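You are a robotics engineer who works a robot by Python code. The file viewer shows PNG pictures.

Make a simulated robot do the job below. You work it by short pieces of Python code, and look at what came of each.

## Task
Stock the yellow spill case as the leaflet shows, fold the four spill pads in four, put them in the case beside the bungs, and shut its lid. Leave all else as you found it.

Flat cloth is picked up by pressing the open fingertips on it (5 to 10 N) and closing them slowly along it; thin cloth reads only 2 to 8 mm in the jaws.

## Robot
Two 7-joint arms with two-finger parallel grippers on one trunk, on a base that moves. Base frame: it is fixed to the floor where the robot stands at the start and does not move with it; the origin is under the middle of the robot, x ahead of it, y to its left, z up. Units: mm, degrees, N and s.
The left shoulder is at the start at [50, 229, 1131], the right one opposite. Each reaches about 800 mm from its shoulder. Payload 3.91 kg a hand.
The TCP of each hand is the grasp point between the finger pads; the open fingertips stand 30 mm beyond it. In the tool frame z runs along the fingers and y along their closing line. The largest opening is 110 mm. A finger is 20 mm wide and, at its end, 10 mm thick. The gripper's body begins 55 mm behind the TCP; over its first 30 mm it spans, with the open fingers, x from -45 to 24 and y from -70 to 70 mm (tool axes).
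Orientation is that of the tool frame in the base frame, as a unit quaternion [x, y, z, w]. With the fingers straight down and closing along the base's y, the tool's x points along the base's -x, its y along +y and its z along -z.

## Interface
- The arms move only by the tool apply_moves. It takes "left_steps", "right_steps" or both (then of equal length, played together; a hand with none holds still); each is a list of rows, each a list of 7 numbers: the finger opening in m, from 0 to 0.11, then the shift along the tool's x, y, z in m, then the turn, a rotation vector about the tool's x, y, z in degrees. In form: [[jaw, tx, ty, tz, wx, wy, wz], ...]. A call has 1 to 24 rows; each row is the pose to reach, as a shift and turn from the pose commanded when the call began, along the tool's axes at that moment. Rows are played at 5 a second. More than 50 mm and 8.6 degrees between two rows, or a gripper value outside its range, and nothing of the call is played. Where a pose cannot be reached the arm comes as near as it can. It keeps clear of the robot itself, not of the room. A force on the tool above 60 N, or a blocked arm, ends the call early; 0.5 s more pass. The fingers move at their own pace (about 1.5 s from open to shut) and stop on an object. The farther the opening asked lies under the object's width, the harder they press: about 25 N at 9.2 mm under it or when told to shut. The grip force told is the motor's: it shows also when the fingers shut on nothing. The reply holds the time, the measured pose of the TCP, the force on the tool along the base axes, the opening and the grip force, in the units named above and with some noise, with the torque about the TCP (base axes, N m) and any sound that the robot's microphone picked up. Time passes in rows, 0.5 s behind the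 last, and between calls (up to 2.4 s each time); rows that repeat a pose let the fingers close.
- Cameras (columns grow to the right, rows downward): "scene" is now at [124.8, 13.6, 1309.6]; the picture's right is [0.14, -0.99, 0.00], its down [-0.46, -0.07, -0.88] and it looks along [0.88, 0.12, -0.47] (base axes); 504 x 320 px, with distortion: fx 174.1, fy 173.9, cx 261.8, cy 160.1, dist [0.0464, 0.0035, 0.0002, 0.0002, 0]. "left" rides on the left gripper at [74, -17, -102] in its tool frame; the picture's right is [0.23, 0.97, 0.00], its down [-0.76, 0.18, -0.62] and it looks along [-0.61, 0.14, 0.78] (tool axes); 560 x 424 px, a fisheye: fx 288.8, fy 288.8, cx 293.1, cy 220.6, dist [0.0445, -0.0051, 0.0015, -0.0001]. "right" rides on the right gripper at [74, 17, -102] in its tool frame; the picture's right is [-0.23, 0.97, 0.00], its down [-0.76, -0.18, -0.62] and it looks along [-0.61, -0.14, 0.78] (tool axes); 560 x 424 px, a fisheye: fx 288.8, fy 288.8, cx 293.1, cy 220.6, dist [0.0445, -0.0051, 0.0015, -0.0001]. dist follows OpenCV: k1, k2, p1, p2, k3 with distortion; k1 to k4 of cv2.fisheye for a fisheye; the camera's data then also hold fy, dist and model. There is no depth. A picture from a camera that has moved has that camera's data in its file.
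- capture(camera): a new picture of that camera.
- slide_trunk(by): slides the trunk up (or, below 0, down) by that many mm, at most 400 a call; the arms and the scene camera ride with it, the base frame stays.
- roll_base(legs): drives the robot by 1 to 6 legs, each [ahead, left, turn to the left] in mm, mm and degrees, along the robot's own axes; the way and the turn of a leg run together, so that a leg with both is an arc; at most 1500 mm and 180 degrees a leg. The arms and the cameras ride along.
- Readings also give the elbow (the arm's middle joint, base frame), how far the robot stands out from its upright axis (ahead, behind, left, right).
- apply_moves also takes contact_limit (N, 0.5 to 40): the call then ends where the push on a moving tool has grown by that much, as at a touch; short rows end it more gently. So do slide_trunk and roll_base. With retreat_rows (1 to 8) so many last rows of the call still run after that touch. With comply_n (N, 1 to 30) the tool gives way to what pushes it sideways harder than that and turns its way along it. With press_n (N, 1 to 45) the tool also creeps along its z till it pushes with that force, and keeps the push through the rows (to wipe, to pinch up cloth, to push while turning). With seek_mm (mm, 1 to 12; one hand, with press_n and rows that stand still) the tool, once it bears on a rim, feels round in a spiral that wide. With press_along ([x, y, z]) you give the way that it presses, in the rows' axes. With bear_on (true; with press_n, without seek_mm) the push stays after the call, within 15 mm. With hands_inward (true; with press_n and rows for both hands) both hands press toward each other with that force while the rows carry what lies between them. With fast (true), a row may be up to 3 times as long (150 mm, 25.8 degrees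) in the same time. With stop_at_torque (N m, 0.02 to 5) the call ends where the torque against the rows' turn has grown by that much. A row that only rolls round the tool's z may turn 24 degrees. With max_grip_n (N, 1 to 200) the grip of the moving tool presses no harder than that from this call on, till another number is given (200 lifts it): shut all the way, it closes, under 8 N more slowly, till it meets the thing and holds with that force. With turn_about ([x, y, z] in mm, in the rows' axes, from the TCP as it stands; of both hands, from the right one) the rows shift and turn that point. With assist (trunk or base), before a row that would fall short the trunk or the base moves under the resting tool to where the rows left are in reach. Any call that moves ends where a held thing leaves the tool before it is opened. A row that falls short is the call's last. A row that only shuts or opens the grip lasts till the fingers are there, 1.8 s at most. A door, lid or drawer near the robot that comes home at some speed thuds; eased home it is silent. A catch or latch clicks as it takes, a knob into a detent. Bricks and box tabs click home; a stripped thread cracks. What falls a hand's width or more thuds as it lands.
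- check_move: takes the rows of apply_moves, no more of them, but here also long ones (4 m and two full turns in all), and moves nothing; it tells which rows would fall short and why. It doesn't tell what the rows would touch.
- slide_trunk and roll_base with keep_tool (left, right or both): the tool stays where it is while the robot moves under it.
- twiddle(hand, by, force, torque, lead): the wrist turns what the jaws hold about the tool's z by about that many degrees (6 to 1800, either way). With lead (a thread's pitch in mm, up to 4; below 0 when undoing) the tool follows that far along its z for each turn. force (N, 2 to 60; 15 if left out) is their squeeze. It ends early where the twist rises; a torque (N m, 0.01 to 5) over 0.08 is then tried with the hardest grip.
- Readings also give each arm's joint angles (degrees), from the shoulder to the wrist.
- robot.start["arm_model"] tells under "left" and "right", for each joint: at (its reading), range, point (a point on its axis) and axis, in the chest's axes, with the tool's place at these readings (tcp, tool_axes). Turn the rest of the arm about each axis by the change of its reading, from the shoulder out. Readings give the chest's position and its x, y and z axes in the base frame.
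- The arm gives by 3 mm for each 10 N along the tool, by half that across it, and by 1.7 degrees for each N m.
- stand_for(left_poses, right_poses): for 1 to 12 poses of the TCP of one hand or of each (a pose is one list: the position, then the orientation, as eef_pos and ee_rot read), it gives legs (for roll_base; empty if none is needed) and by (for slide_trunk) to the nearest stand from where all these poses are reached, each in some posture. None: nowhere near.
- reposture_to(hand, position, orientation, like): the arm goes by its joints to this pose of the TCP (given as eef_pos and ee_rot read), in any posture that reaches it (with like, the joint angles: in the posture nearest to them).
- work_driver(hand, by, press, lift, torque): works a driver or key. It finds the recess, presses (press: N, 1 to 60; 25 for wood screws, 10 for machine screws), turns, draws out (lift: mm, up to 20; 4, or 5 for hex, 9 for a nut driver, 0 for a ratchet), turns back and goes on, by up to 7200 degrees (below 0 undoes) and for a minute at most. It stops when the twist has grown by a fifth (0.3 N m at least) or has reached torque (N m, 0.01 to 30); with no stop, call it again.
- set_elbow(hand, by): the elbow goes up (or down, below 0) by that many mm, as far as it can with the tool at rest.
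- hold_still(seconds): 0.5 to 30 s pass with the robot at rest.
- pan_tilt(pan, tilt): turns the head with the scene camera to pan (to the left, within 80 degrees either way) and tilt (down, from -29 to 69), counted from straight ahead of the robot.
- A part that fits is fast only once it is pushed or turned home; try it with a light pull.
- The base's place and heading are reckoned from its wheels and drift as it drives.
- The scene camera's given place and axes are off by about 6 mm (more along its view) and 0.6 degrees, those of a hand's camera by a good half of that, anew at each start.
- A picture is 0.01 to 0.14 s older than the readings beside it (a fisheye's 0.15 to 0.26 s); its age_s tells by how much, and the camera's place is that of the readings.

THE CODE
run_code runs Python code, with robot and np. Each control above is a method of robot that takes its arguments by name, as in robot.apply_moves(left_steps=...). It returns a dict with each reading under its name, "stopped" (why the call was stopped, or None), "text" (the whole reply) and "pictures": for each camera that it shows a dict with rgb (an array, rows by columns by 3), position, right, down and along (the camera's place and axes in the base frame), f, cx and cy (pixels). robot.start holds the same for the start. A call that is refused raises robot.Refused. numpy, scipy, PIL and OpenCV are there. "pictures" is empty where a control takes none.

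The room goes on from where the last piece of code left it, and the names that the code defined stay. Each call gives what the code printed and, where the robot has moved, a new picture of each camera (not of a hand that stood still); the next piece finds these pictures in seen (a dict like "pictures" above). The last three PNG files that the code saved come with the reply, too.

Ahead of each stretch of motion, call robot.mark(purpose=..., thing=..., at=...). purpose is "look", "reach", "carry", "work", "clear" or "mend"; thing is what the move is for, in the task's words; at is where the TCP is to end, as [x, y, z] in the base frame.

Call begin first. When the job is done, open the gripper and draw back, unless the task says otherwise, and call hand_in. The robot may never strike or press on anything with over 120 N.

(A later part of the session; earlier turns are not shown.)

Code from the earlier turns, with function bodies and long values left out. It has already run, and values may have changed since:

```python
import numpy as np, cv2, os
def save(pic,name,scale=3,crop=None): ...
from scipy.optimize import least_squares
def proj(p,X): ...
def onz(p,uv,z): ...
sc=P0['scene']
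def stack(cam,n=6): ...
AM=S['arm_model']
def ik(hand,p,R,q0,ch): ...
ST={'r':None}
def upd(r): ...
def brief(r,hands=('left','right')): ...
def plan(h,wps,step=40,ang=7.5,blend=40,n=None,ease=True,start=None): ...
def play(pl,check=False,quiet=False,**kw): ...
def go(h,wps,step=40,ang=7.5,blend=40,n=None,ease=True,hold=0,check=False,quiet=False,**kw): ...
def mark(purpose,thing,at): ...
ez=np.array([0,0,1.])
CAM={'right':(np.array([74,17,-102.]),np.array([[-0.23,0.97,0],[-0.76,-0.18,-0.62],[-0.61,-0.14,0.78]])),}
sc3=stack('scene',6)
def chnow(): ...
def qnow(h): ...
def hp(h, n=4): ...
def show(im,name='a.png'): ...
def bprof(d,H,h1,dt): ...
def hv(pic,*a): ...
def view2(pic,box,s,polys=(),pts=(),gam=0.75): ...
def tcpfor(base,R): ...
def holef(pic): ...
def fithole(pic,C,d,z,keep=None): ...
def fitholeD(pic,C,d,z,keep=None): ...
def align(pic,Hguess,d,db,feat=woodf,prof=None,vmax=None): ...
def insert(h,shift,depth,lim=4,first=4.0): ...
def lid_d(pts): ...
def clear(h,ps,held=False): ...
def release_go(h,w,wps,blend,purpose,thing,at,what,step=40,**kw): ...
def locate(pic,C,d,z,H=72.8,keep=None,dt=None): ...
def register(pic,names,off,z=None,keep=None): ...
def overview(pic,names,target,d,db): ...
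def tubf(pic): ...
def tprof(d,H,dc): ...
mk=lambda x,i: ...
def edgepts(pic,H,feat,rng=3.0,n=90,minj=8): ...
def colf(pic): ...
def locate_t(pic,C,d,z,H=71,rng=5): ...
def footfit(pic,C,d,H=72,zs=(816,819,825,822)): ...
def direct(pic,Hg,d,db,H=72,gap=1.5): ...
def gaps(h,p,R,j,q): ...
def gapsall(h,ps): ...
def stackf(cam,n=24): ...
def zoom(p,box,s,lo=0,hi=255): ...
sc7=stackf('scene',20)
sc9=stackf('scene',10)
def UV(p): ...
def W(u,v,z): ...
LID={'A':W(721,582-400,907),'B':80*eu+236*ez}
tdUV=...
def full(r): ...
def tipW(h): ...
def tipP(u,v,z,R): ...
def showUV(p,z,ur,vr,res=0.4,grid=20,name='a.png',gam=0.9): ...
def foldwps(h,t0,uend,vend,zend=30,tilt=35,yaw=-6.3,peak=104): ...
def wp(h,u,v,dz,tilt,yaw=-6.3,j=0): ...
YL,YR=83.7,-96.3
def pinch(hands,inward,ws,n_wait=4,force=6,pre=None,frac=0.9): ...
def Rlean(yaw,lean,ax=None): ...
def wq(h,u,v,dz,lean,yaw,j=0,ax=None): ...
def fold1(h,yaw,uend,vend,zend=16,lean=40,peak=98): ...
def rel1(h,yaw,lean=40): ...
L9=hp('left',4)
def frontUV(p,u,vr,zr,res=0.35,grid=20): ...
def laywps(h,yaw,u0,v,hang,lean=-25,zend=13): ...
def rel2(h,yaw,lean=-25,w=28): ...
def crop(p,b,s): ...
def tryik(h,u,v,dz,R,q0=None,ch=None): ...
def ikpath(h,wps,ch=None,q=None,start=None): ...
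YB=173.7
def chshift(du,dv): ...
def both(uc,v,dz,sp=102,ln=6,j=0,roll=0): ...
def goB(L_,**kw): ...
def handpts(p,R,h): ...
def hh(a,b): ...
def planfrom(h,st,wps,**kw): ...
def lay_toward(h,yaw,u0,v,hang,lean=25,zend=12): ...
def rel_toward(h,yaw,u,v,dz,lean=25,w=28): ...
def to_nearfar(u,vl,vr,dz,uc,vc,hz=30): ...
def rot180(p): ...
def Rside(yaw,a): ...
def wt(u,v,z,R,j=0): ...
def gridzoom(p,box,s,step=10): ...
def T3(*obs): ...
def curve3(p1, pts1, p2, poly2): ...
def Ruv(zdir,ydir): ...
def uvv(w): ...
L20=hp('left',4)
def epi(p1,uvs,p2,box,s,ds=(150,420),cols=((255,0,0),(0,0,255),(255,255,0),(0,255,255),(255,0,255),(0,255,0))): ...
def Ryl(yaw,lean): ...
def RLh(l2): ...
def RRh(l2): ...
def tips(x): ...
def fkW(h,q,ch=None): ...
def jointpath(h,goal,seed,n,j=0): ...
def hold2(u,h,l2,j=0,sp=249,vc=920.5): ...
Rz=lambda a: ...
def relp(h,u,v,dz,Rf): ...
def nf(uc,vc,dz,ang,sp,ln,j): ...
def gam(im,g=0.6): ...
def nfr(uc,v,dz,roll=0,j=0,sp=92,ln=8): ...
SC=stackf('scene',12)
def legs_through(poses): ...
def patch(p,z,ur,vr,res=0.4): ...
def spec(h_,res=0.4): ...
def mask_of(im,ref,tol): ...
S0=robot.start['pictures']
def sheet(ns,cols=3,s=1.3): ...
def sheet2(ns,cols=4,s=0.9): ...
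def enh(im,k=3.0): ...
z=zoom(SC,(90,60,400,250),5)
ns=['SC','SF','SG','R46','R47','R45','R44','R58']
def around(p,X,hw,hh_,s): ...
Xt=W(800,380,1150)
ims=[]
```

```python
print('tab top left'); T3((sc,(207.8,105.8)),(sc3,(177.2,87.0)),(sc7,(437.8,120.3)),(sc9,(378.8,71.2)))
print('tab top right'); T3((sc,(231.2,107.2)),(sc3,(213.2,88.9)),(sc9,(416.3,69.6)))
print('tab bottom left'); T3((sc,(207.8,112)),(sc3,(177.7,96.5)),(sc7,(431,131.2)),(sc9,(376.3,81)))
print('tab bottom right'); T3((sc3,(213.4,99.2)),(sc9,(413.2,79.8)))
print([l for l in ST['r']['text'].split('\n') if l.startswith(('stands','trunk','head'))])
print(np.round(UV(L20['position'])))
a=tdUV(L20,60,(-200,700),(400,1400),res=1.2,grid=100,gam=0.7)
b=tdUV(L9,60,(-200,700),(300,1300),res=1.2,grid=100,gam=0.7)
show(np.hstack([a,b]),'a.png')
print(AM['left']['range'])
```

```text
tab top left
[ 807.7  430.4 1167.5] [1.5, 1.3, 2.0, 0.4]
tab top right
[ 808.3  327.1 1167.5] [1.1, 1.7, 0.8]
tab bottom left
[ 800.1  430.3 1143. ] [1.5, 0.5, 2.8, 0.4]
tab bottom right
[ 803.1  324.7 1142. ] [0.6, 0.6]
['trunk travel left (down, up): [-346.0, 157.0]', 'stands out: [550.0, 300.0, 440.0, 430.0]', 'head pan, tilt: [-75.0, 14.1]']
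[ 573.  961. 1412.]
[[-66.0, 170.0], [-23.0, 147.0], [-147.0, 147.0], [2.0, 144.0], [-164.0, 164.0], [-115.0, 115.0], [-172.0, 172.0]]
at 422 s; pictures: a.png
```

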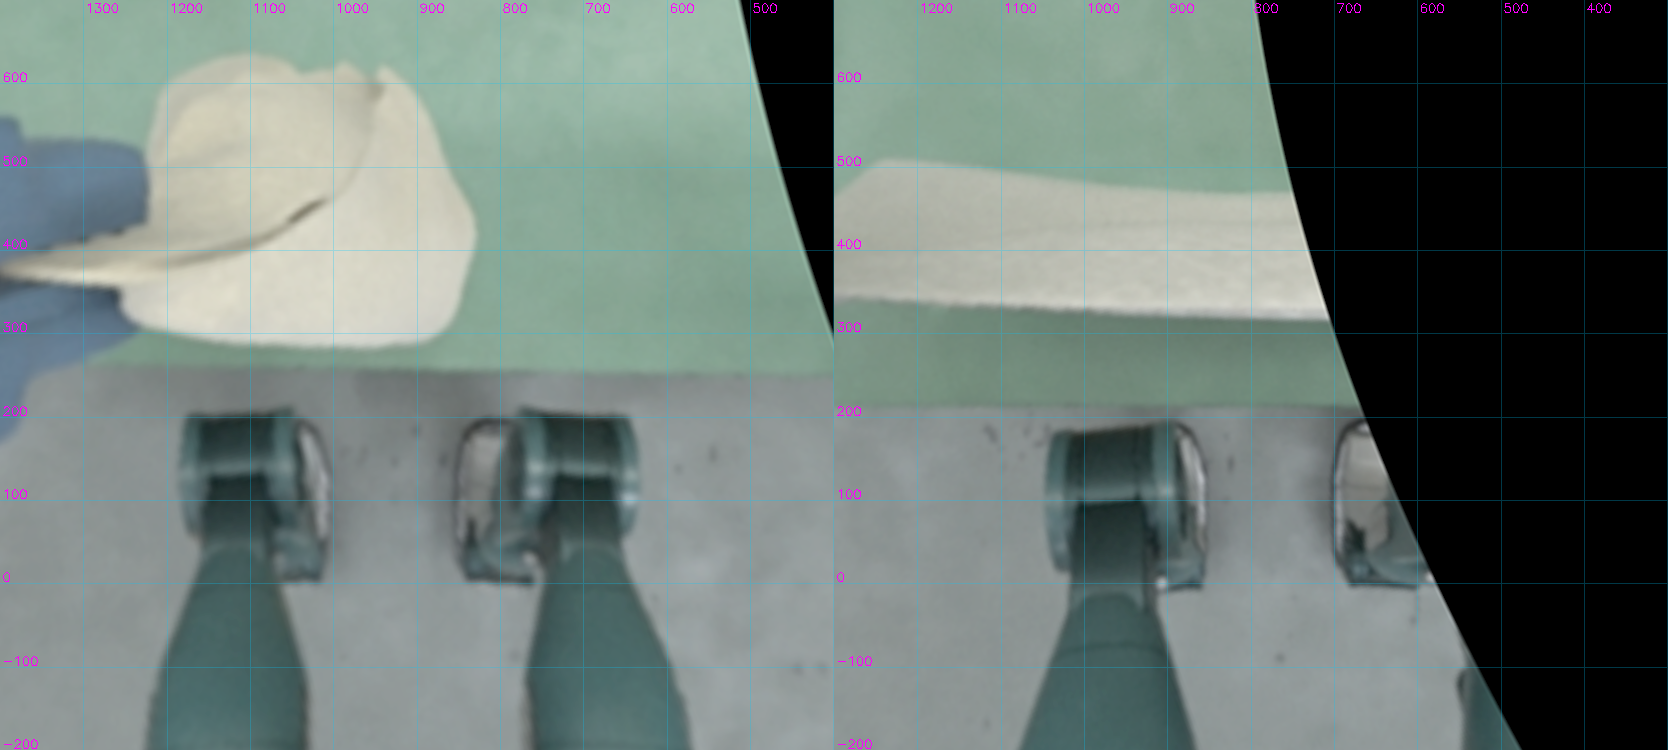

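```python
def chat(u,v,dh,dz=150):
    c,Rc=chnow(); bx,by,h=ST['r']['robot x, y, heading']; Rr0=Rz(-6.2+dh-h)
    t=W(u,v,0); rel=c-np.array([bx,by,0]); return (t+Rr0.apply(rel)+dz*ez,Rr0.as_matrix()@Rc)
def Rfork(phi,sw=0):  # fingers pitched phi below +u, jaws closing in the u-z plane, camera on the right side
    return Rz(sw)*Rlean(YL,90-phi)
R_=Rfork(60); print('z',UV(R_.apply([0,0,1])).round(2),'y',UV(R_.apply([0,1,0])).round(2),'x',UV(R_.apply([1,0,0])).round(2))
HU,HZ=718.,907.; LR=272.
def lidpose(th,phi,d=20,vv=380,hu=None,hz=None,L=None):
    hu=hu or HU; hz=hz or HZ; L=L or LR
    R=Rfork(phi); E=W(hu-L*np.cos(np.radians(th)),vv,hz+L*np.sin(np.radians(th)))
    return E+R.apply([0,0,d-30]),R
for (bu,bv,dh) in [(215,130,0),(215,60,0),(200,60,-15),(190,40,-25),(190,0,-25),(190,80,-25),(180,0,-35)]:
    ch=chat(bu,bv,dh); q=qnow('left'); best=None
    for Rg,nm in ((Rfork(55),'side'),(Rlean(YB,35),'top')):
        for tu in range(1060,880,-10):
            p=tipP(tu,430,1215,Rg); qq,ep,er,J=ik('left',p,Rg,q+(np.array([0,0,0,0,0,0,-80]) if nm=='top' else 0),ch)
            if ep<1 and qq[3]>22:
                cam=UV(p+Rg.apply(CAM['left'][0])); print((bu,bv,dh),nm,'tip u',tu,'cam',cam.round(),'sees from',round(990+300*(990-cam[0])/(cam[2]-1120)),qq.round()); break
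    out=[]
    for th,phi in ((109,66),(80,60),(50,54),(25,50),(0,48)):
        p,R=lidpose(th,phi); q,ep,er,J=ik('left',p,R,q,ch); w=UV(J[5]); out.append((th,ep,er,int(np.hypot(w[0]-bu,w[1]-bv))))
    print('    lid',out,q.round(),'elbow',UV(J[3]).round())
```

```text
z [ 0.5  0.  -0.9] y [-0.9  0.  -0.5] x [-0. -1. -0.]
(215, 130, 0) side tip u 980 cam [ 919.  357. 1331.] sees from 1091 [ 104.   19. -102.   25.  -81.   64.  -84.]
(215, 130, 0) top tip u 980 cam [ 965.  446. 1363.] sees from 1020 [ 105.   19. -106.   25.  -77.   63.    6.]
    lid [(109, np.float64(0.0), np.float64(0.0), 568), (80, np.float64(0.0), np.float64(0.0), 434), (50, np.float64(42.8), np.float64(11.1), 386), (25, np.float64(81.6), np.float64(16.7), 387), (0, np.float64(47.8), np.float64(19.9), 371)] [  90.  101. -145.  142. -162.   34.  -24.] elbow [ 217.  663. 1259.]
(215, 60, 0) side tip u 960 cam [ 899.  357. 1331.] sees from 1120 [ 105.   29. -101.   32.  -81.   64.  -88.]
(215, 60, 0) top tip u 960 cam [ 945.  446. 1363.] sees from 1045 [ 106.   29. -106.   32.  -77.   63.    2.]
    lid [(109, np.float64(0.0), np.float64(0.0), 602), (80, np.float64(0.0), np.float64(0.0), 478), (50, np.float64(29.3), np.float64(7.5), 431), (25, np.float64(51.4), np.float64(11.8), 422), (0, np.float64(34.2), np.float64(10.5), 386)] [  91.  122. -145.  142. -162.   29.  -41.] elbow [ 114.  556. 1255.]
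(200, 60, -15) side tip u 1000 cam [ 939.  357. 1331.] sees from 1063 [ 107.   44. -103.   29.  -82.   65.  -92.]
    lid [(109, np.float64(0.0), np.float64(0.0), 615), (80, np.float64(0.0), np.float64(0.0), 489), (50, np.float64(39.4), np.float64(10.5), 463), (25, np.float64(46.8), np.float64(11.9), 419), (0, np.float64(0.0), np.float64(0.0), 339)] [  51.   98. -145.  140.  -51.  -64. -140.] elbow [ 353.  573. 1283.]
(190, 40, -25) side tip u 1010 cam [ 949.  357. 1331.] sees from 1048 [ 111.   58. -104.   29.  -84.   67.  -96.]
    lid [(109, np.float64(0.0), np.float64(0.0), 634), (80, np.float64(0.0), np.float64(0.0), 510), (50, np.float64(33.1), np.float64(8.9), 467), (25, np.float64(28.2), np.float64(7.3), 414), (0, np.float64(0.0), np.float64(0.0), 361)] [  38.   99. -145.  135.  -60.  -72. -123.] elbow [ 428.  518. 1296.]
(190, 0, -25) side tip u 990 cam [ 929.  357. 1331.] sees from 1077 [ 113.   64. -104.   32.  -85.   68.  -99.]
    lid [(109, np.float64(0.0), np.float64(0.0), 656), (80, np.float64(0.0), np.float64(0.0), 537), (50, np.float64(28.8), np.float64(7.8), 466), (25, np.float64(9.0), np.float64(2.3), 423), (0, np.float64(0.0), np.float64(0.0), 399)] [  39.  106. -145.  130.  -66.  -65. -116.] elbow [ 406.  482. 1323.]
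(190, 80, -25) side tip u 1020 cam [ 959.  357. 1331.] sees from 1034 [ 111.   56. -105.   32.  -86.   66.  -90.]
    lid [(109, np.float64(0.0), np.float64(0.0), 613), (80, np.float64(0.0), np.float64(0.0), 484), (50, np.float64(46.7), np.float64(12.7), 468), (25, np.float64(46.3), np.float64(12.1), 399), (0, np.float64(0.0), np.float64(0.0), 323)] [  38.   91. -145.  139.  -54.  -82. -128.] elbow [ 455.  549. 1259.]
(180, 0, -35) side tip u 1000 cam [ 939.  357. 1331.] sees from 1063 [ 121.   74. -105.   28.  -92.   70. -104.]
    lid [(109, np.float64(0.0), np.float64(0.0), 664), (80, np.float64(0.0), np.float64(0.0), 545), (50, np.float64(63.2), np.float64(13.0), 485), (25, np.float64(0.0), np.float64(0.0), 413), (0, np.float64(0.0), np.float64(0.0), 402)] [  20.   93. -145.  125.  -63.  -87. -101.] elbow [ 516.  420. 1273.]
at 422 s; pictures: none, as the robot has not moved
```

```python
mark('reach','lid of the spill case',W(800,380,1200))
r=upd(robot.pan_tilt(pan=42,tilt=30)); 
r=upd(robot.slide_trunk(by=150)); brief(r)
SI=stack('scene',6); save(SI,'a.png',3)
print(np.round(UV(SI['position'])))
```

```text
t 427.3 stopped: None base [-30.0, -1434.0, -6.6] chest z 1276.1
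  left [471.6, -1365.8, 1170.1] ypr [83.5  0.1  0.1] w 41.4 grip 0.1 F [-0.3, 0.1, -0.7] T [0.01, -0.02, -0.01] 
    q [109.5, 30.6, -102.1, 90.3, -73.3, 88.2, -32.3] elb [323.2, -1104.1, 1365.0]
  right [444.0, -1620.1, 1165.8] ypr [-96.1   0.   -0.3] w 42.5 grip 0.0 F [0.0, 0.4, -0.5] T [-0.07, 0.01, 0.01] 
    q [117.5, 28.3, -114.5, 90.0, -65.4, 80.5, -36.1] elb [232.1, -1829.0, 1398.9]
[  227. -1368.  1451.]
at 427 s; pictures: scene, right, left, a.png
```

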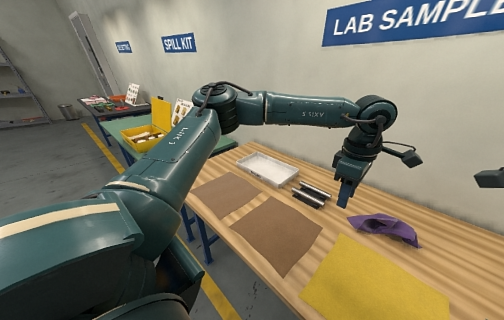

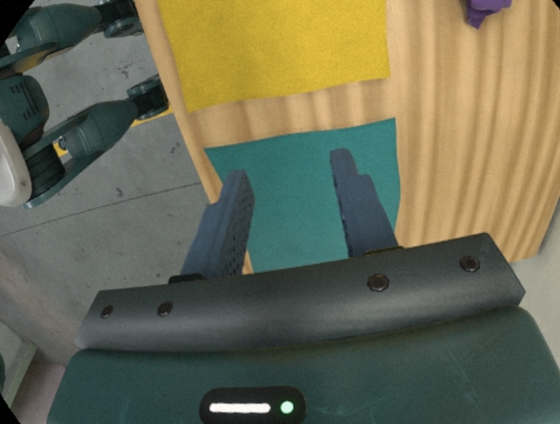

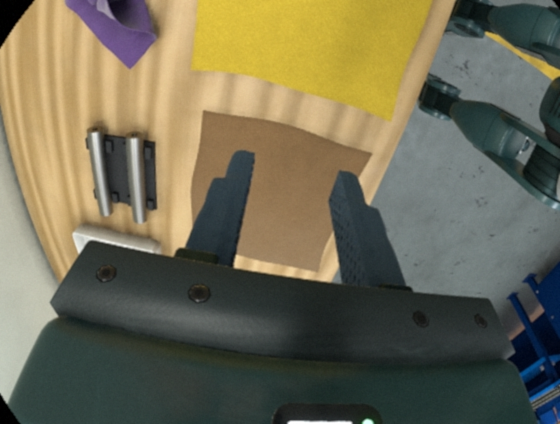

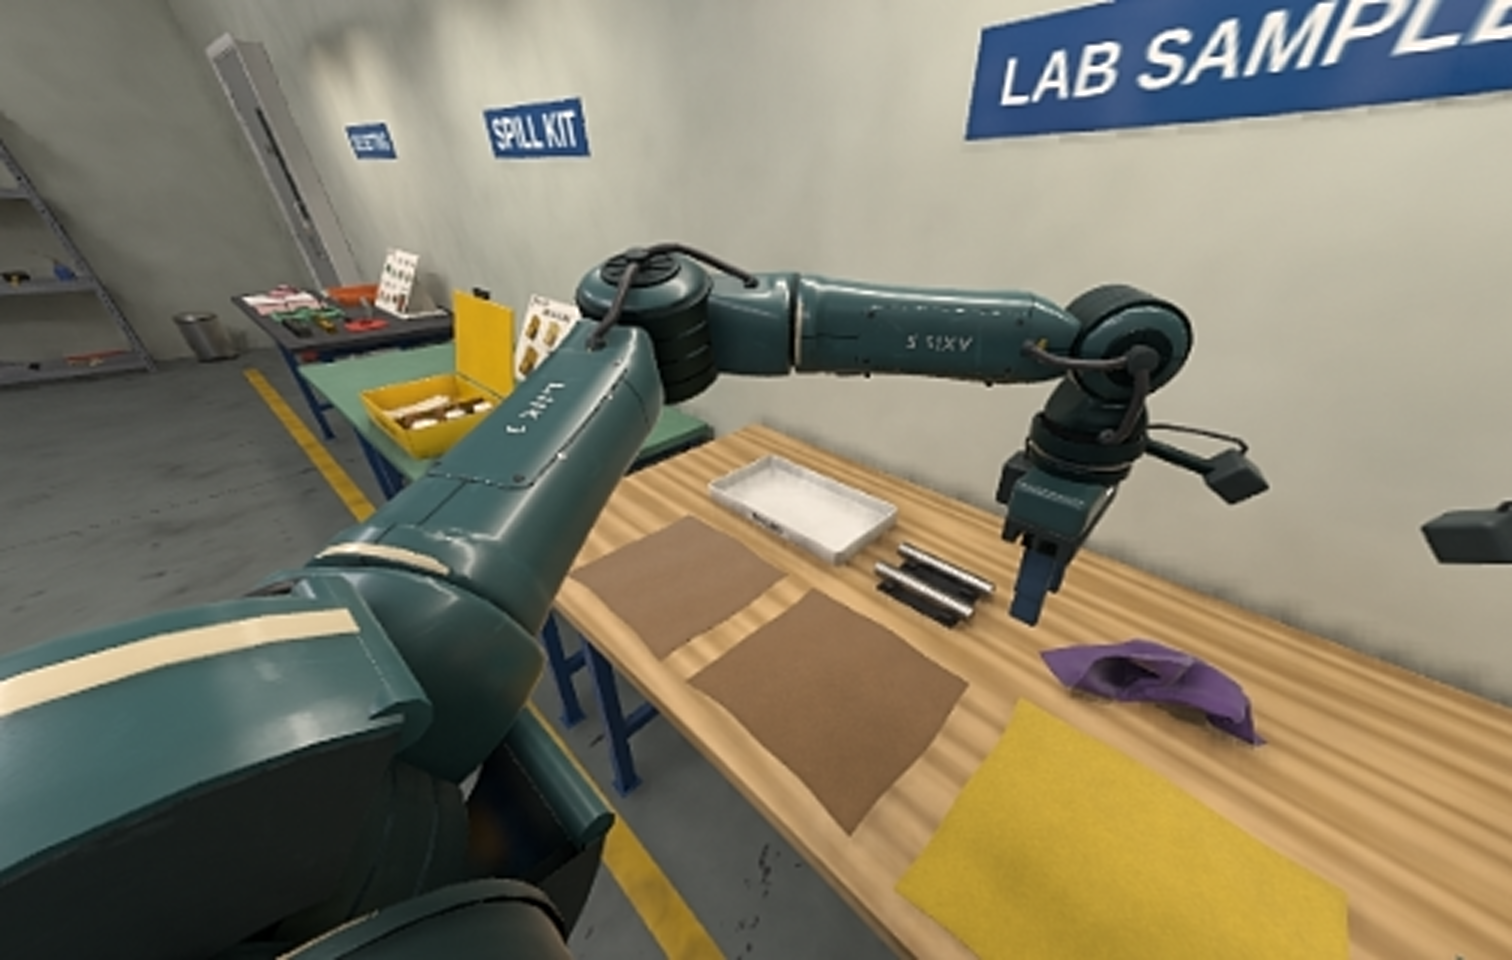

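```python
box=(90,85,200,170); s=12
im=gridzoom(SI,box,s,10)
pts={'FL':(468,573,903),'FR':(468,175,903),'TL':(799,573,1142),'TR':(799,175,1142),'HL':(718,573,907),'HR':(718,175,907),'tFL':(420,1330,818),'tabL':(808,430,1167),'tabR':(808,327,1167)}
for k,x in pts.items():
    c=proj(SI,W(*x)); q=(int((c[0]-box[0]+.5)*s),int((c[1]-box[1]+.5)*s)); cv2.circle(im,q,4,(255,0,0),1); cv2.putText(im,k,(q[0]+5,q[1]-5),0,0.45,(255,0,0),1)
show(im,'a.png')
```

```text
at 427 s; pictures: a.png
```

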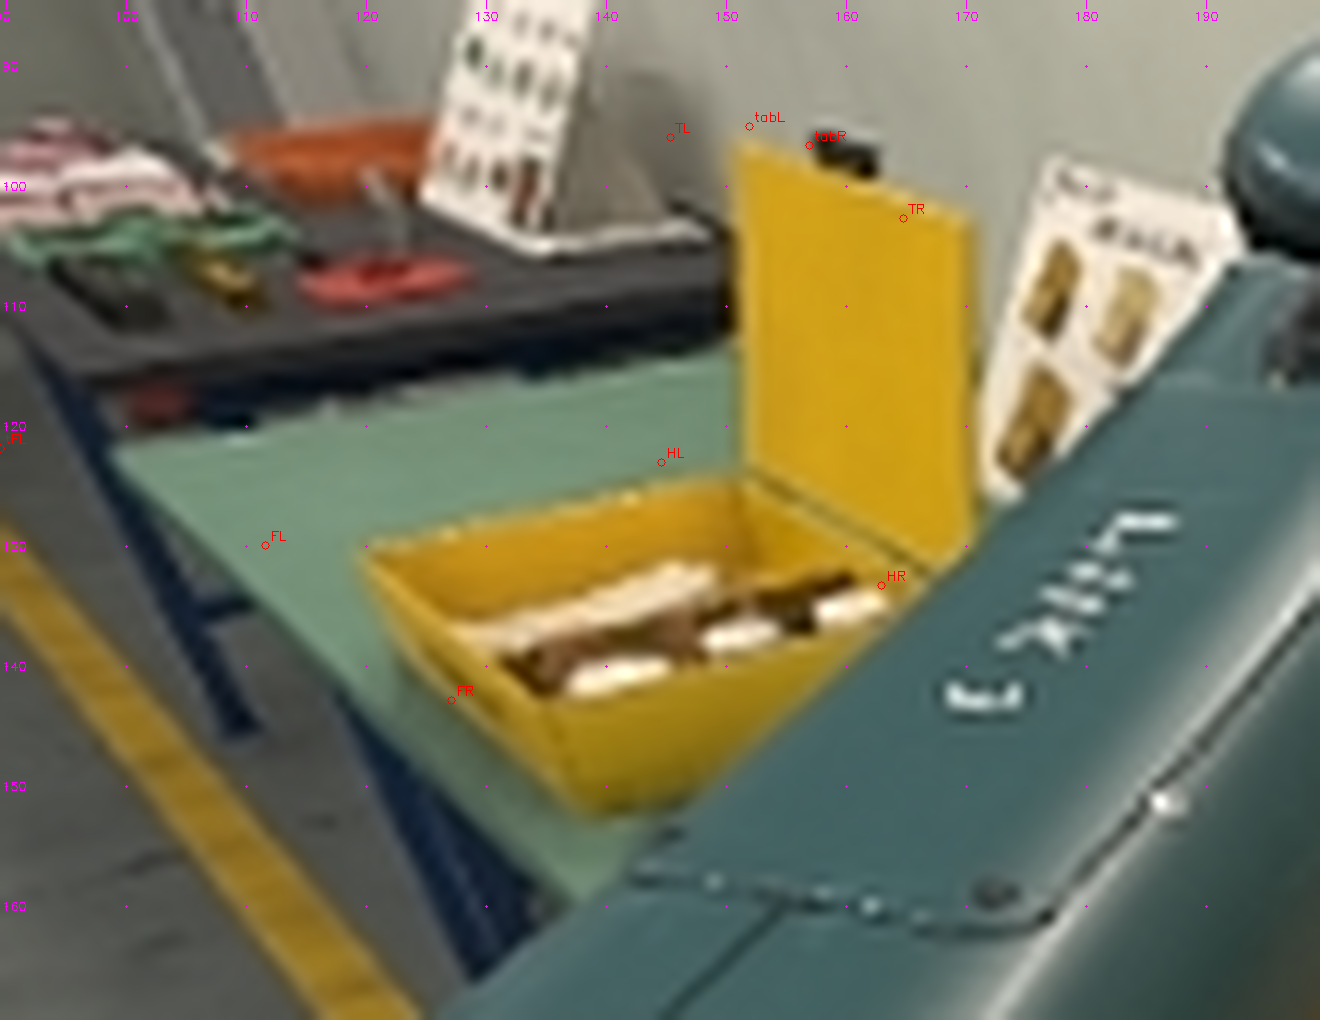

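```python
obs={'FL':(118.8,130.3),'FR':(134.7,143.8),'TL':(150.2,96.2),'TR':(170.8,102.8),'HL':(151.3,123.5),'tabL':(157.4,95.3),'tabR':(162.7,96.5)}
def tf(x,P): 
    c=np.array([590,375,0.]); return Rz(x[2]).apply(np.array(P,float)-c)+c+np.array([x[0],x[1],0])
def res(x): return np.concatenate([proj(SI,W(*tf(x,pts[k])))-obs[k] for k in obs])
s_=least_squares(res,[0,0,0]); print(s_.x.round(1),res(s_.x).round(1))
print('table FL on z818',UV(onz(SI,np.array([98,122.3]),818)).round(),'edge',UV(onz(SI,np.array([137.5,159.3]),818)).round())
print('LAB edge',UV(onz(SI,np.array([186.,196.]),879)).round(),UV(onz(SI,np.array([300.,318.]),879)).round())
print('floor line',UV(onz(SI,np.array([81.,124.]),0)).round(),UV(onz(SI,np.array([118.,173.]),0)).round(),UV(onz(SI,np.array([222.,319.]),0)).round())
```

```text
[ 31.8 -43.   -0.1] [-1.  -0.1 -0.5 -0.6  1.  -0.   0.6  0.1 -1.2 -0.3  0.6 -0.1  0.5  0.4]
table FL on z818 [ 475. 1255.  818.] edge [464.  36. 818.]
LAB edge [ 468. -666.  879.] [  438. -1309.   879.]
floor line [ 508. 4738.    0.] [ 454. 1605.    0.] [ 427. -851.    0.]
at 427 s; pictures: none, as the robot has not moved
```

```python
lg=legs_through([(125,-300,-6.4),(205,165,-21.2)]); print(np.round(lg,1))
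mark('reach','lid of the spill case',W(705,160,1170))
r=upd(robot.roll_base(legs=lg)); brief(r)
SJ=stack('scene',6); save(SJ,'a.png',3)
print(np.round(UV(SJ['position'])), tipW('left').round(), tipW('right').round())
```

```text
[[  -6.  1128.8    0.2]
 [  17.8  472.8  -14.8]]
t 441.9 stopped: None base [222.0, 195.8, -21.4] chest z 1276.1
  left [723.7, 135.5, 1171.9] ypr [68.7  0.1 -0.1] w 41.4 grip 0.2 F [-0.3, -0.3, -0.1] T [0.07, -0.03, -0.02] 
    q [109.6, 30.6, -102.0, 90.2, -73.2, 88.4, -32.3] elb [648.2, 426.0, 1364.9]
  right [632.1, -103.3, 1166.9] ypr [-110.8    0.1   -0.3] w 42.5 grip 0.0 F [-0.1, 0.5, -0.7] T [-0.07, 0.0, 0.02] 
    q [117.5, 28.3, -114.4, 90.0, -65.4, 80.6, -36.1] elb [373.9, -251.1, 1399.0]
[ 313.  253. 1451.] [ 705.  213. 1142.] [ 639.  -34. 1137.]
at 442 s; pictures: scene, right, left, a.png
```

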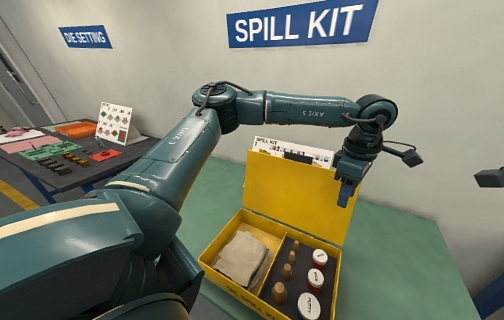

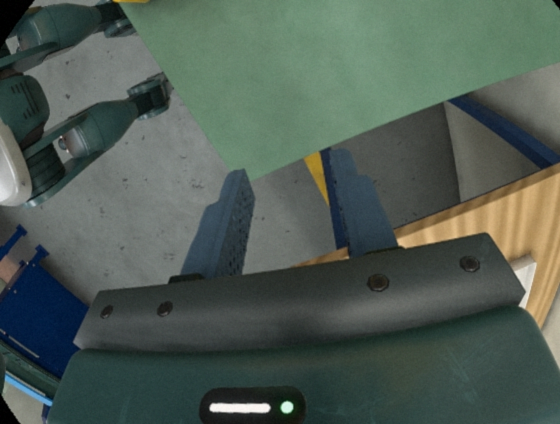

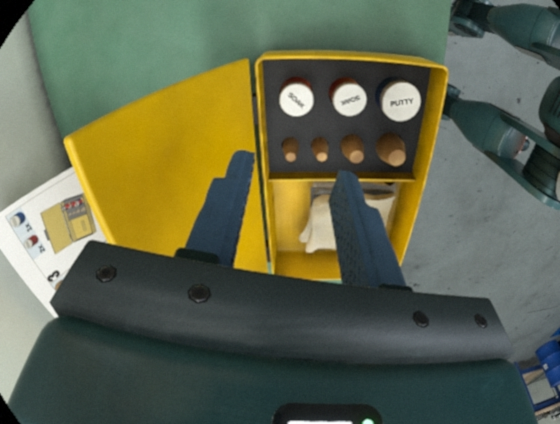

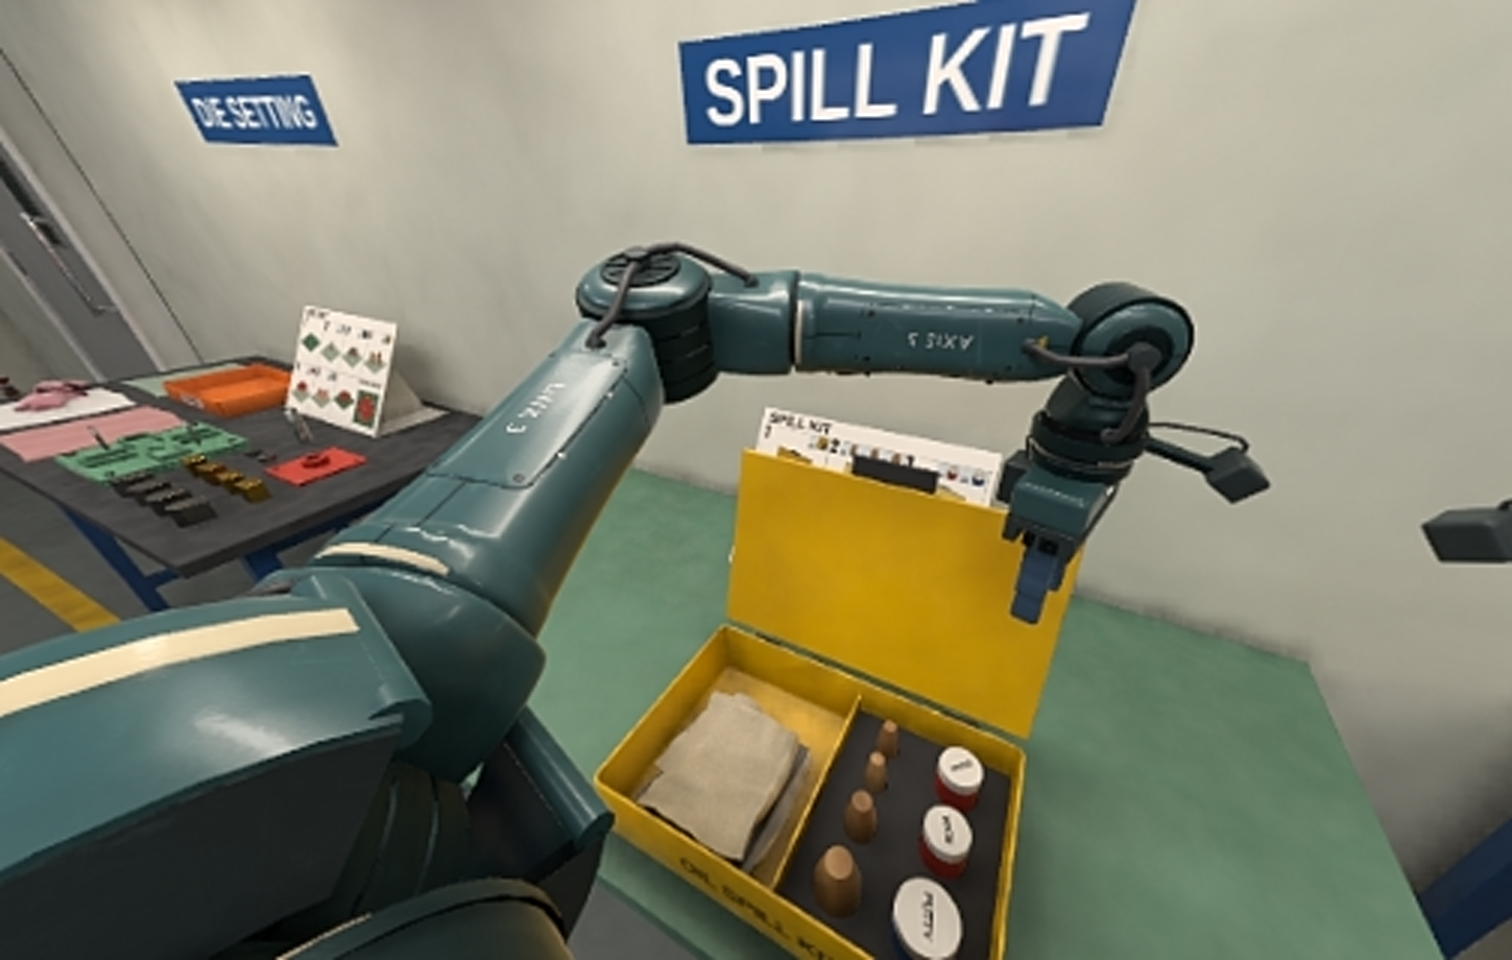

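```python
L29=hp('left',5)
show(gridzoom(L29,(0,30,470,300),4,20),'a.png')
show(gridzoom(SJ,(185,125,385,320),6,10),'b.png')
print(UV(L29['position']).round())
```

```text
[ 703.  136. 1271.]
at 442 s; pictures: a.png, b.png
```

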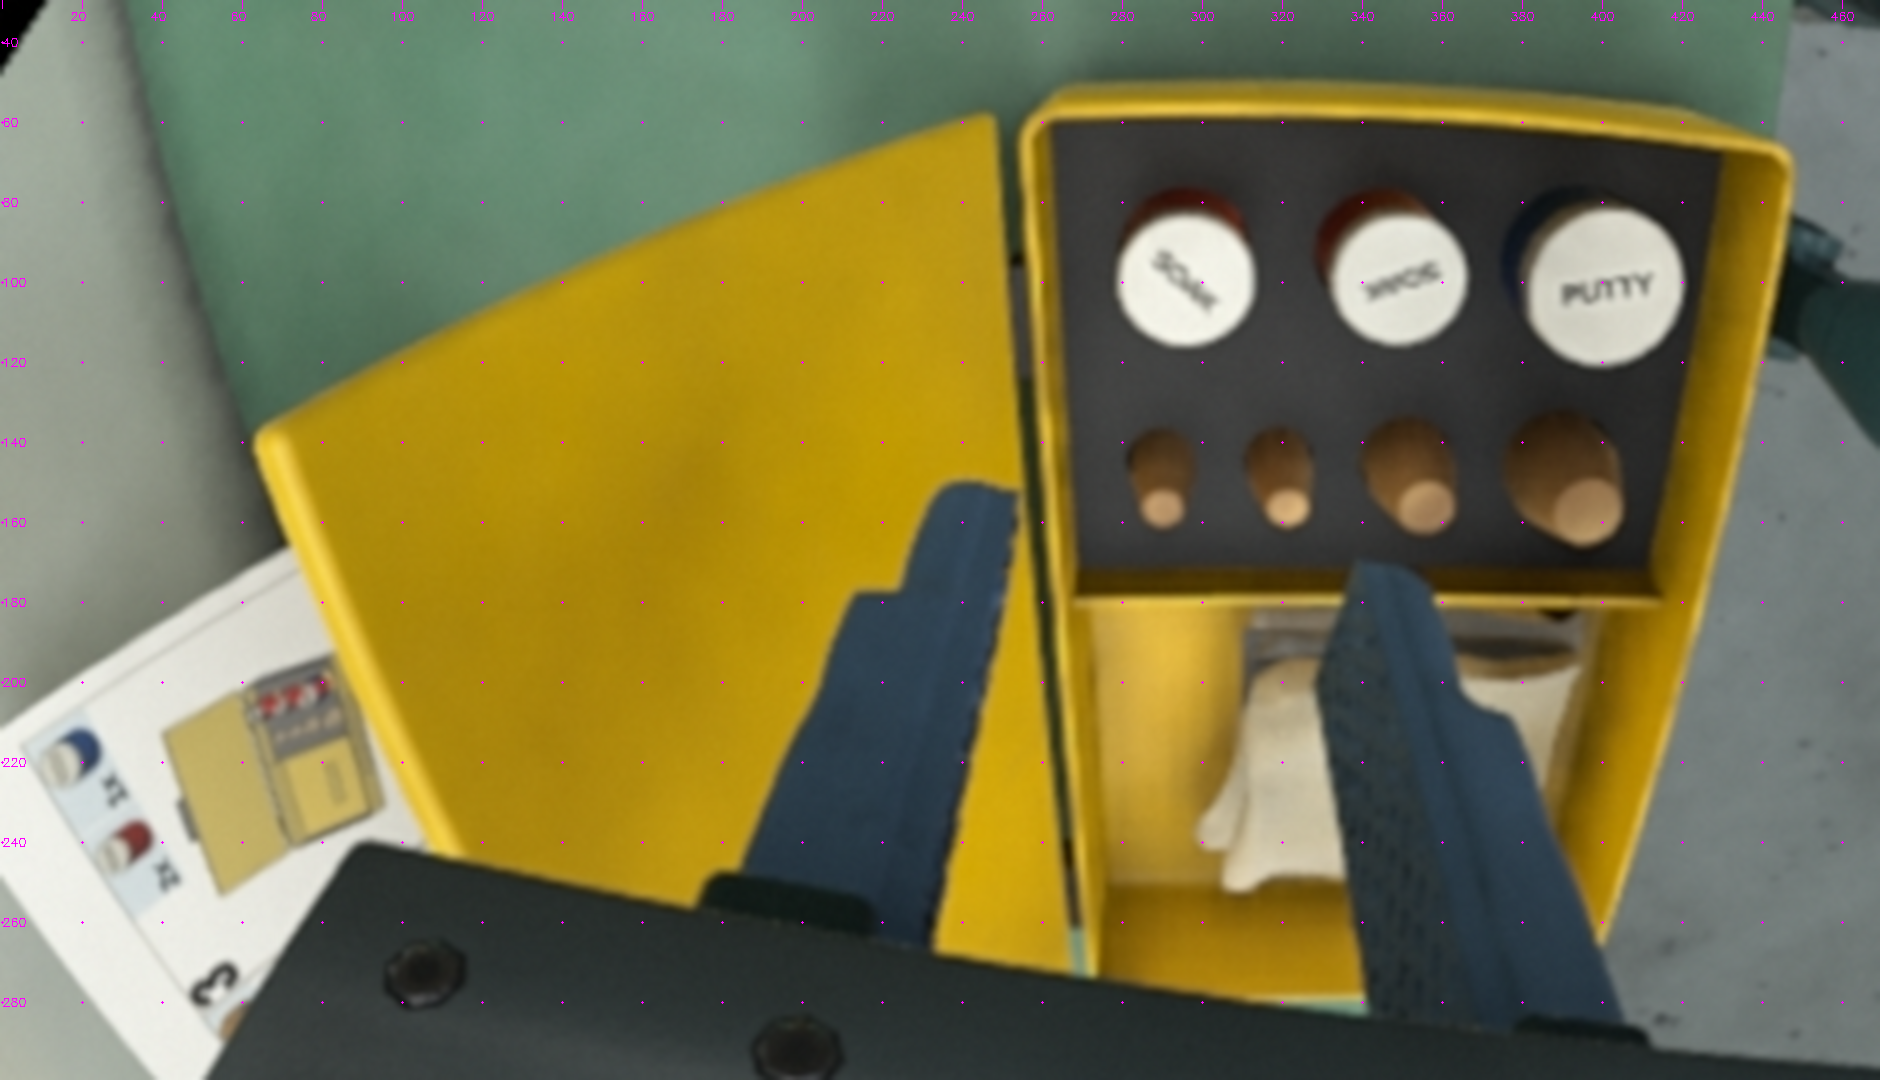

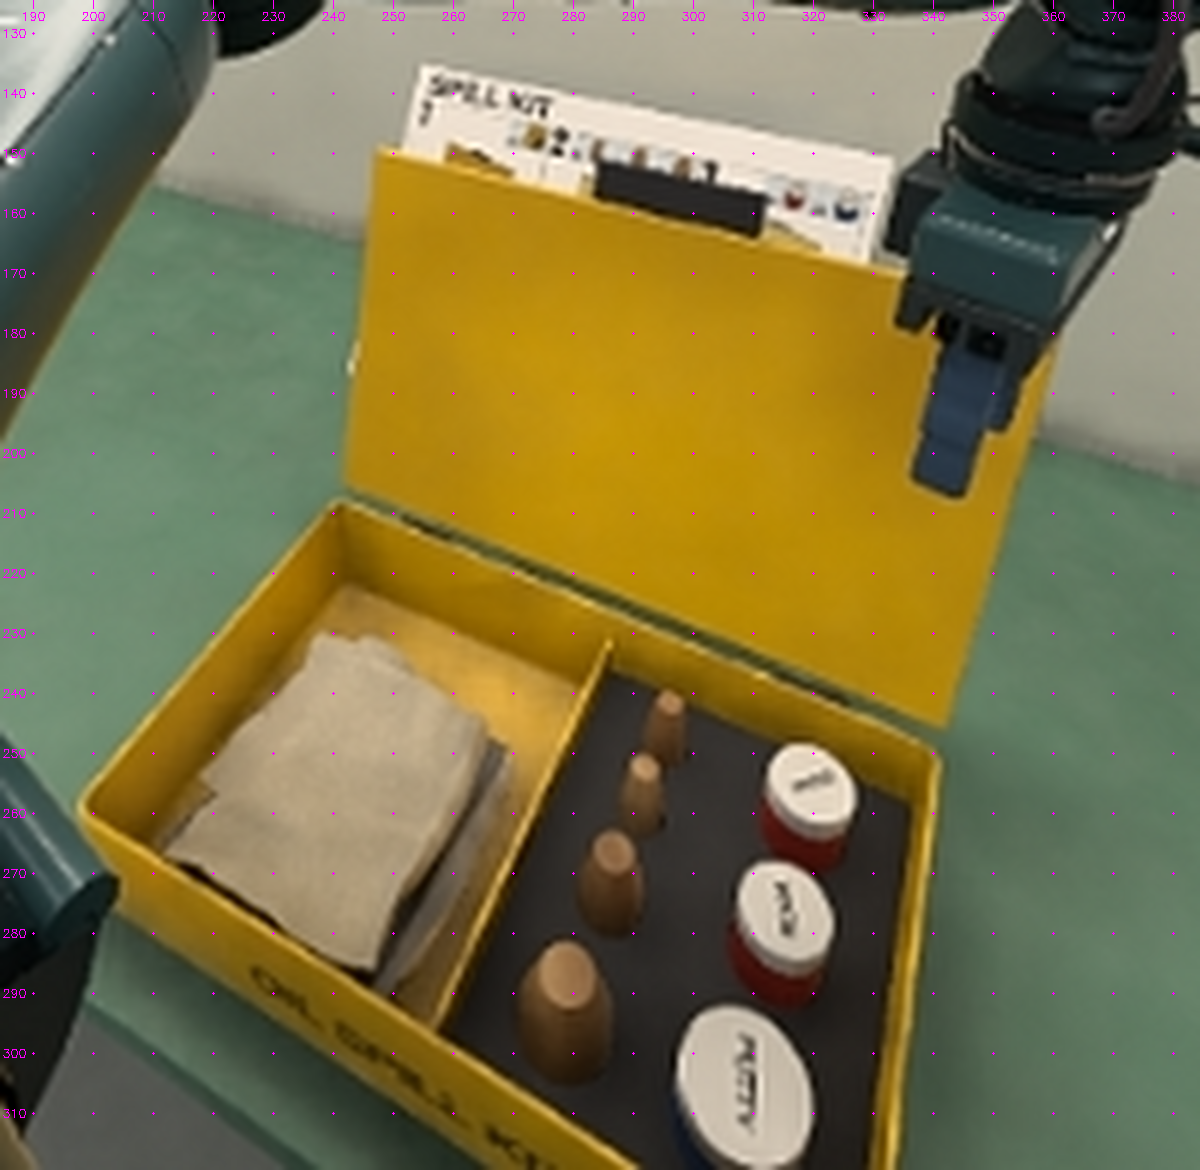

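```python
print('lid BR');T3((L29,(248,58)),(SJ,(342.3,245.7)))
print('rim RR');T3((L29,(255.5,60)),(SJ,(341.3,251)))
print('bung s');T3((L29,(290,156.5)),(SJ,(296,241.5)))
print('bung L');T3((L29,(396.5,157)),(SJ,(279.5,286.5)))
print('putty');T3((L29,(401,101)),(SJ,(308.5,305.5)))
print('soak');T3((L29,(296,99.5)),(SJ,(319.5,255)))
print('divider rear');T3((L29,(268.5,179.7)),(SJ,(286.2,231.5)))
print('leaflet TR');T3((L29,(-1,211)),(SJ,(333,150.7)))
for nm,uv in dict(rear1=(254.5,66),rear2=(273,270),front1=(447.5,72),front2=(424,192),front3=(401,264),right1=(300,56),right2=(420,62),left=(330,279.5)).items(): print('hand',nm,UV(onz(L29,np.array(uv,float),903)).round(1))
for nm,uv in dict(RL=(241,207.7),FL=(197.3,258.7),RR=(341.3,251),F2=(290,319)).items(): print('scene',nm,UV(onz(SJ,np.array(uv,float),903)).round(1))
print('lid TR hand',UV(onz(L29,np.array([63.5,139.]),1140)).round(1),UV(onz(L29,np.array([70.5,135.5]),1142)).round(1),UV(onz(L29,np.array([116,243.]),1142)).round(1))
for nm,uv,z in (('lidTL',(246.8,149),1142),('tabTL',(283.5,151.3),1167),('tabTR',(312.5,157),1167),('leafTL',(254.5,135),1120),('leafTR',(333,150.7),1120),('edge',(200,291.5),818),('edge2',(238,319),818)): print('scene',nm,UV(onz(SJ,np.array(uv,float),z)).round(1))
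```

```text
lid BR
[758.9 179.5 913.8] [2.7, 1.3]
rim RR
[751.1 181.5 898.9] [0.2, 0.1]
bung s
[715.5 321.7 896. ] [1.6, 0.8]
bung L
[559.8 321.7 901.4] [1.6, 1.1]
putty
[560.6 240.8 890. ] [1.9, 1.3]
soak
[704.4 239.3 895.9] [2.5, 1.2]
divider rear
[751.8 369.8 878. ] [1.4, 0.7]
leaflet TR
[1122.7  285.3 1062.2] [9.8, 3.0]
hand rear1 [752.3 188.2 903. ]
hand rear2 [757.  551.2 903. ]
hand front1 [503.2 189.6 903. ]
hand front2 [501.8 380.  903. ]
hand front3 [506.5 548.  903. ]
hand right1 [696.6 178.6 903. ]
hand right2 [544.6 180.6 903. ]
hand left [646.1 584.3 903. ]
scene RL [758.8 578.5 903. ]
scene FL [515.4 583.2 903. ]
scene RR [748.  182.4 903. ]
scene F2 [509.8 277.  903. ]
lid TR hand [ 836.8  176.7 1140. ] [ 828.3  174.9 1142. ] [ 830.7  255.5 1142. ]
scene lidTL [ 844.1  589.6 1142. ]
scene tabTL [ 844.7  435.6 1167. ]
scene tabTR [ 848.9  333.8 1167. ]
scene leafTL [1037.2  661.9 1120. ]
scene leafTR [1030.4  284.1 1120. ]
scene edge [476.  551.2 818. ]
scene edge2 [474.9 409.3 818. ]
at 442 s; pictures: none, as the robot has not moved
```

```python
LID['A']=W(762,178,910); LID['B']=W(72,0,232)
for ln in (30,35,40):
  for tz in (1190,1215):
    Rg=Rlean(YB-8,ln)
    for tu in range(1080,940,-5):
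        qq,ep,er,J=ik('left',tipP(tu,440,tz,Rg),Rg,np.array([107,44,-106,29,-77,63,0.]),chnow())
        if ep<0.5 and qq[3]>22:
            cam=UV(tipP(tu,440,tz,Rg)+Rg.apply(CAM['left'][0])); print(ln,tz,'tip u',tu,'cam',cam.round(),'sees from',round(1033+300*(1033-cam[0])/(cam[2]-1120)),qq.round()); break
Rg=Rlean(YB-8,35)
wps=[wt(765,270,1222,Rlean(100,10),40),wt(900,370,1235,Rlean(135,25),40),wt(1025,440,1200,Rg,40)]
ps=plan('left',wps,blend=70); print(len(ps)); gapsall('left',ps); play({'left':ps},check=True)
```

```text
30 1190 tip u 1010 cam [1010.  446. 1340.] sees from 1065 [ 105.   29. -109.   28.  -80.   67.    5.]
30 1215 tip u 1005 cam [1005.  446. 1365.] sees from 1068 [ 108.   29. -109.   28.  -80.   69.    5.]
35 1190 tip u 1030 cam [1017.  446. 1339.] sees from 1055 [ 104.   28. -109.   26.  -81.   61.    5.]
35 1215 tip u 1025 cam [1012.  446. 1364.] sees from 1059 [ 106.   28. -109.   26.  -81.   64.    5.]
40 1190 tip u 1045 cam [1019.  446. 1337.] sees from 1053 [ 103.   29. -110.   28.  -83.   55.    7.]
40 1215 tip u 1045 cam [1019.  446. 1362.] sees from 1051 [ 104.   27. -109.   23.  -81.   58.    4.]
15
min body/cam/arm gap [105. 185. 157.] ik 0.0 q7 -29.0 8.0
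15 rows; every row is in reach
at 442 s; pictures: scene
```

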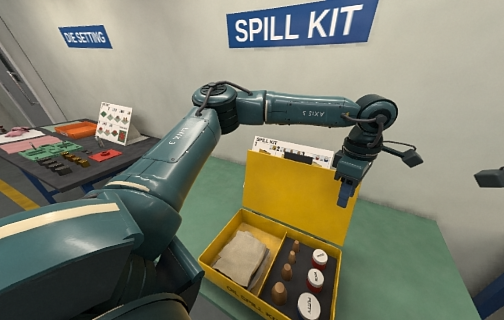

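```python
Rg=Rlean(YB-8,30)
wps=[wt(765,270,1220,Rlean(100,10),40),wt(890,370,1228,Rlean(135,22),40),wt(1008,440,1192,Rg,40)]
mark('look','fourth spill pad, behind the lid and leaflet',wps[-1][0])
r=go('left',wps,blend=70)
L30=hp('left',5); save(L30,'a.png',3); print(UV(L30['position']).round())
```

```text
t 445.2 stopped: None base [222.0, 196.0, -21.4] chest z 1276.2
  left [1034.2, 331.6, 1216.8] ypr [164.3 -29.4  -4.9] w 41.4 grip 0.1 F [-0.8, -0.4, -0.4] T [0.07, -0.11, 0.01] 
    q [104.1, 30.5, -103.5, 29.8, -85.9, 68.6, 6.4] elb [654.9, 422.8, 1339.1]
  >> left joints allow a turn about the tool's z of: [180.0, -160.0]
[1010.  447. 1341.]
at 445 s; pictures: scene, left, a.png
```

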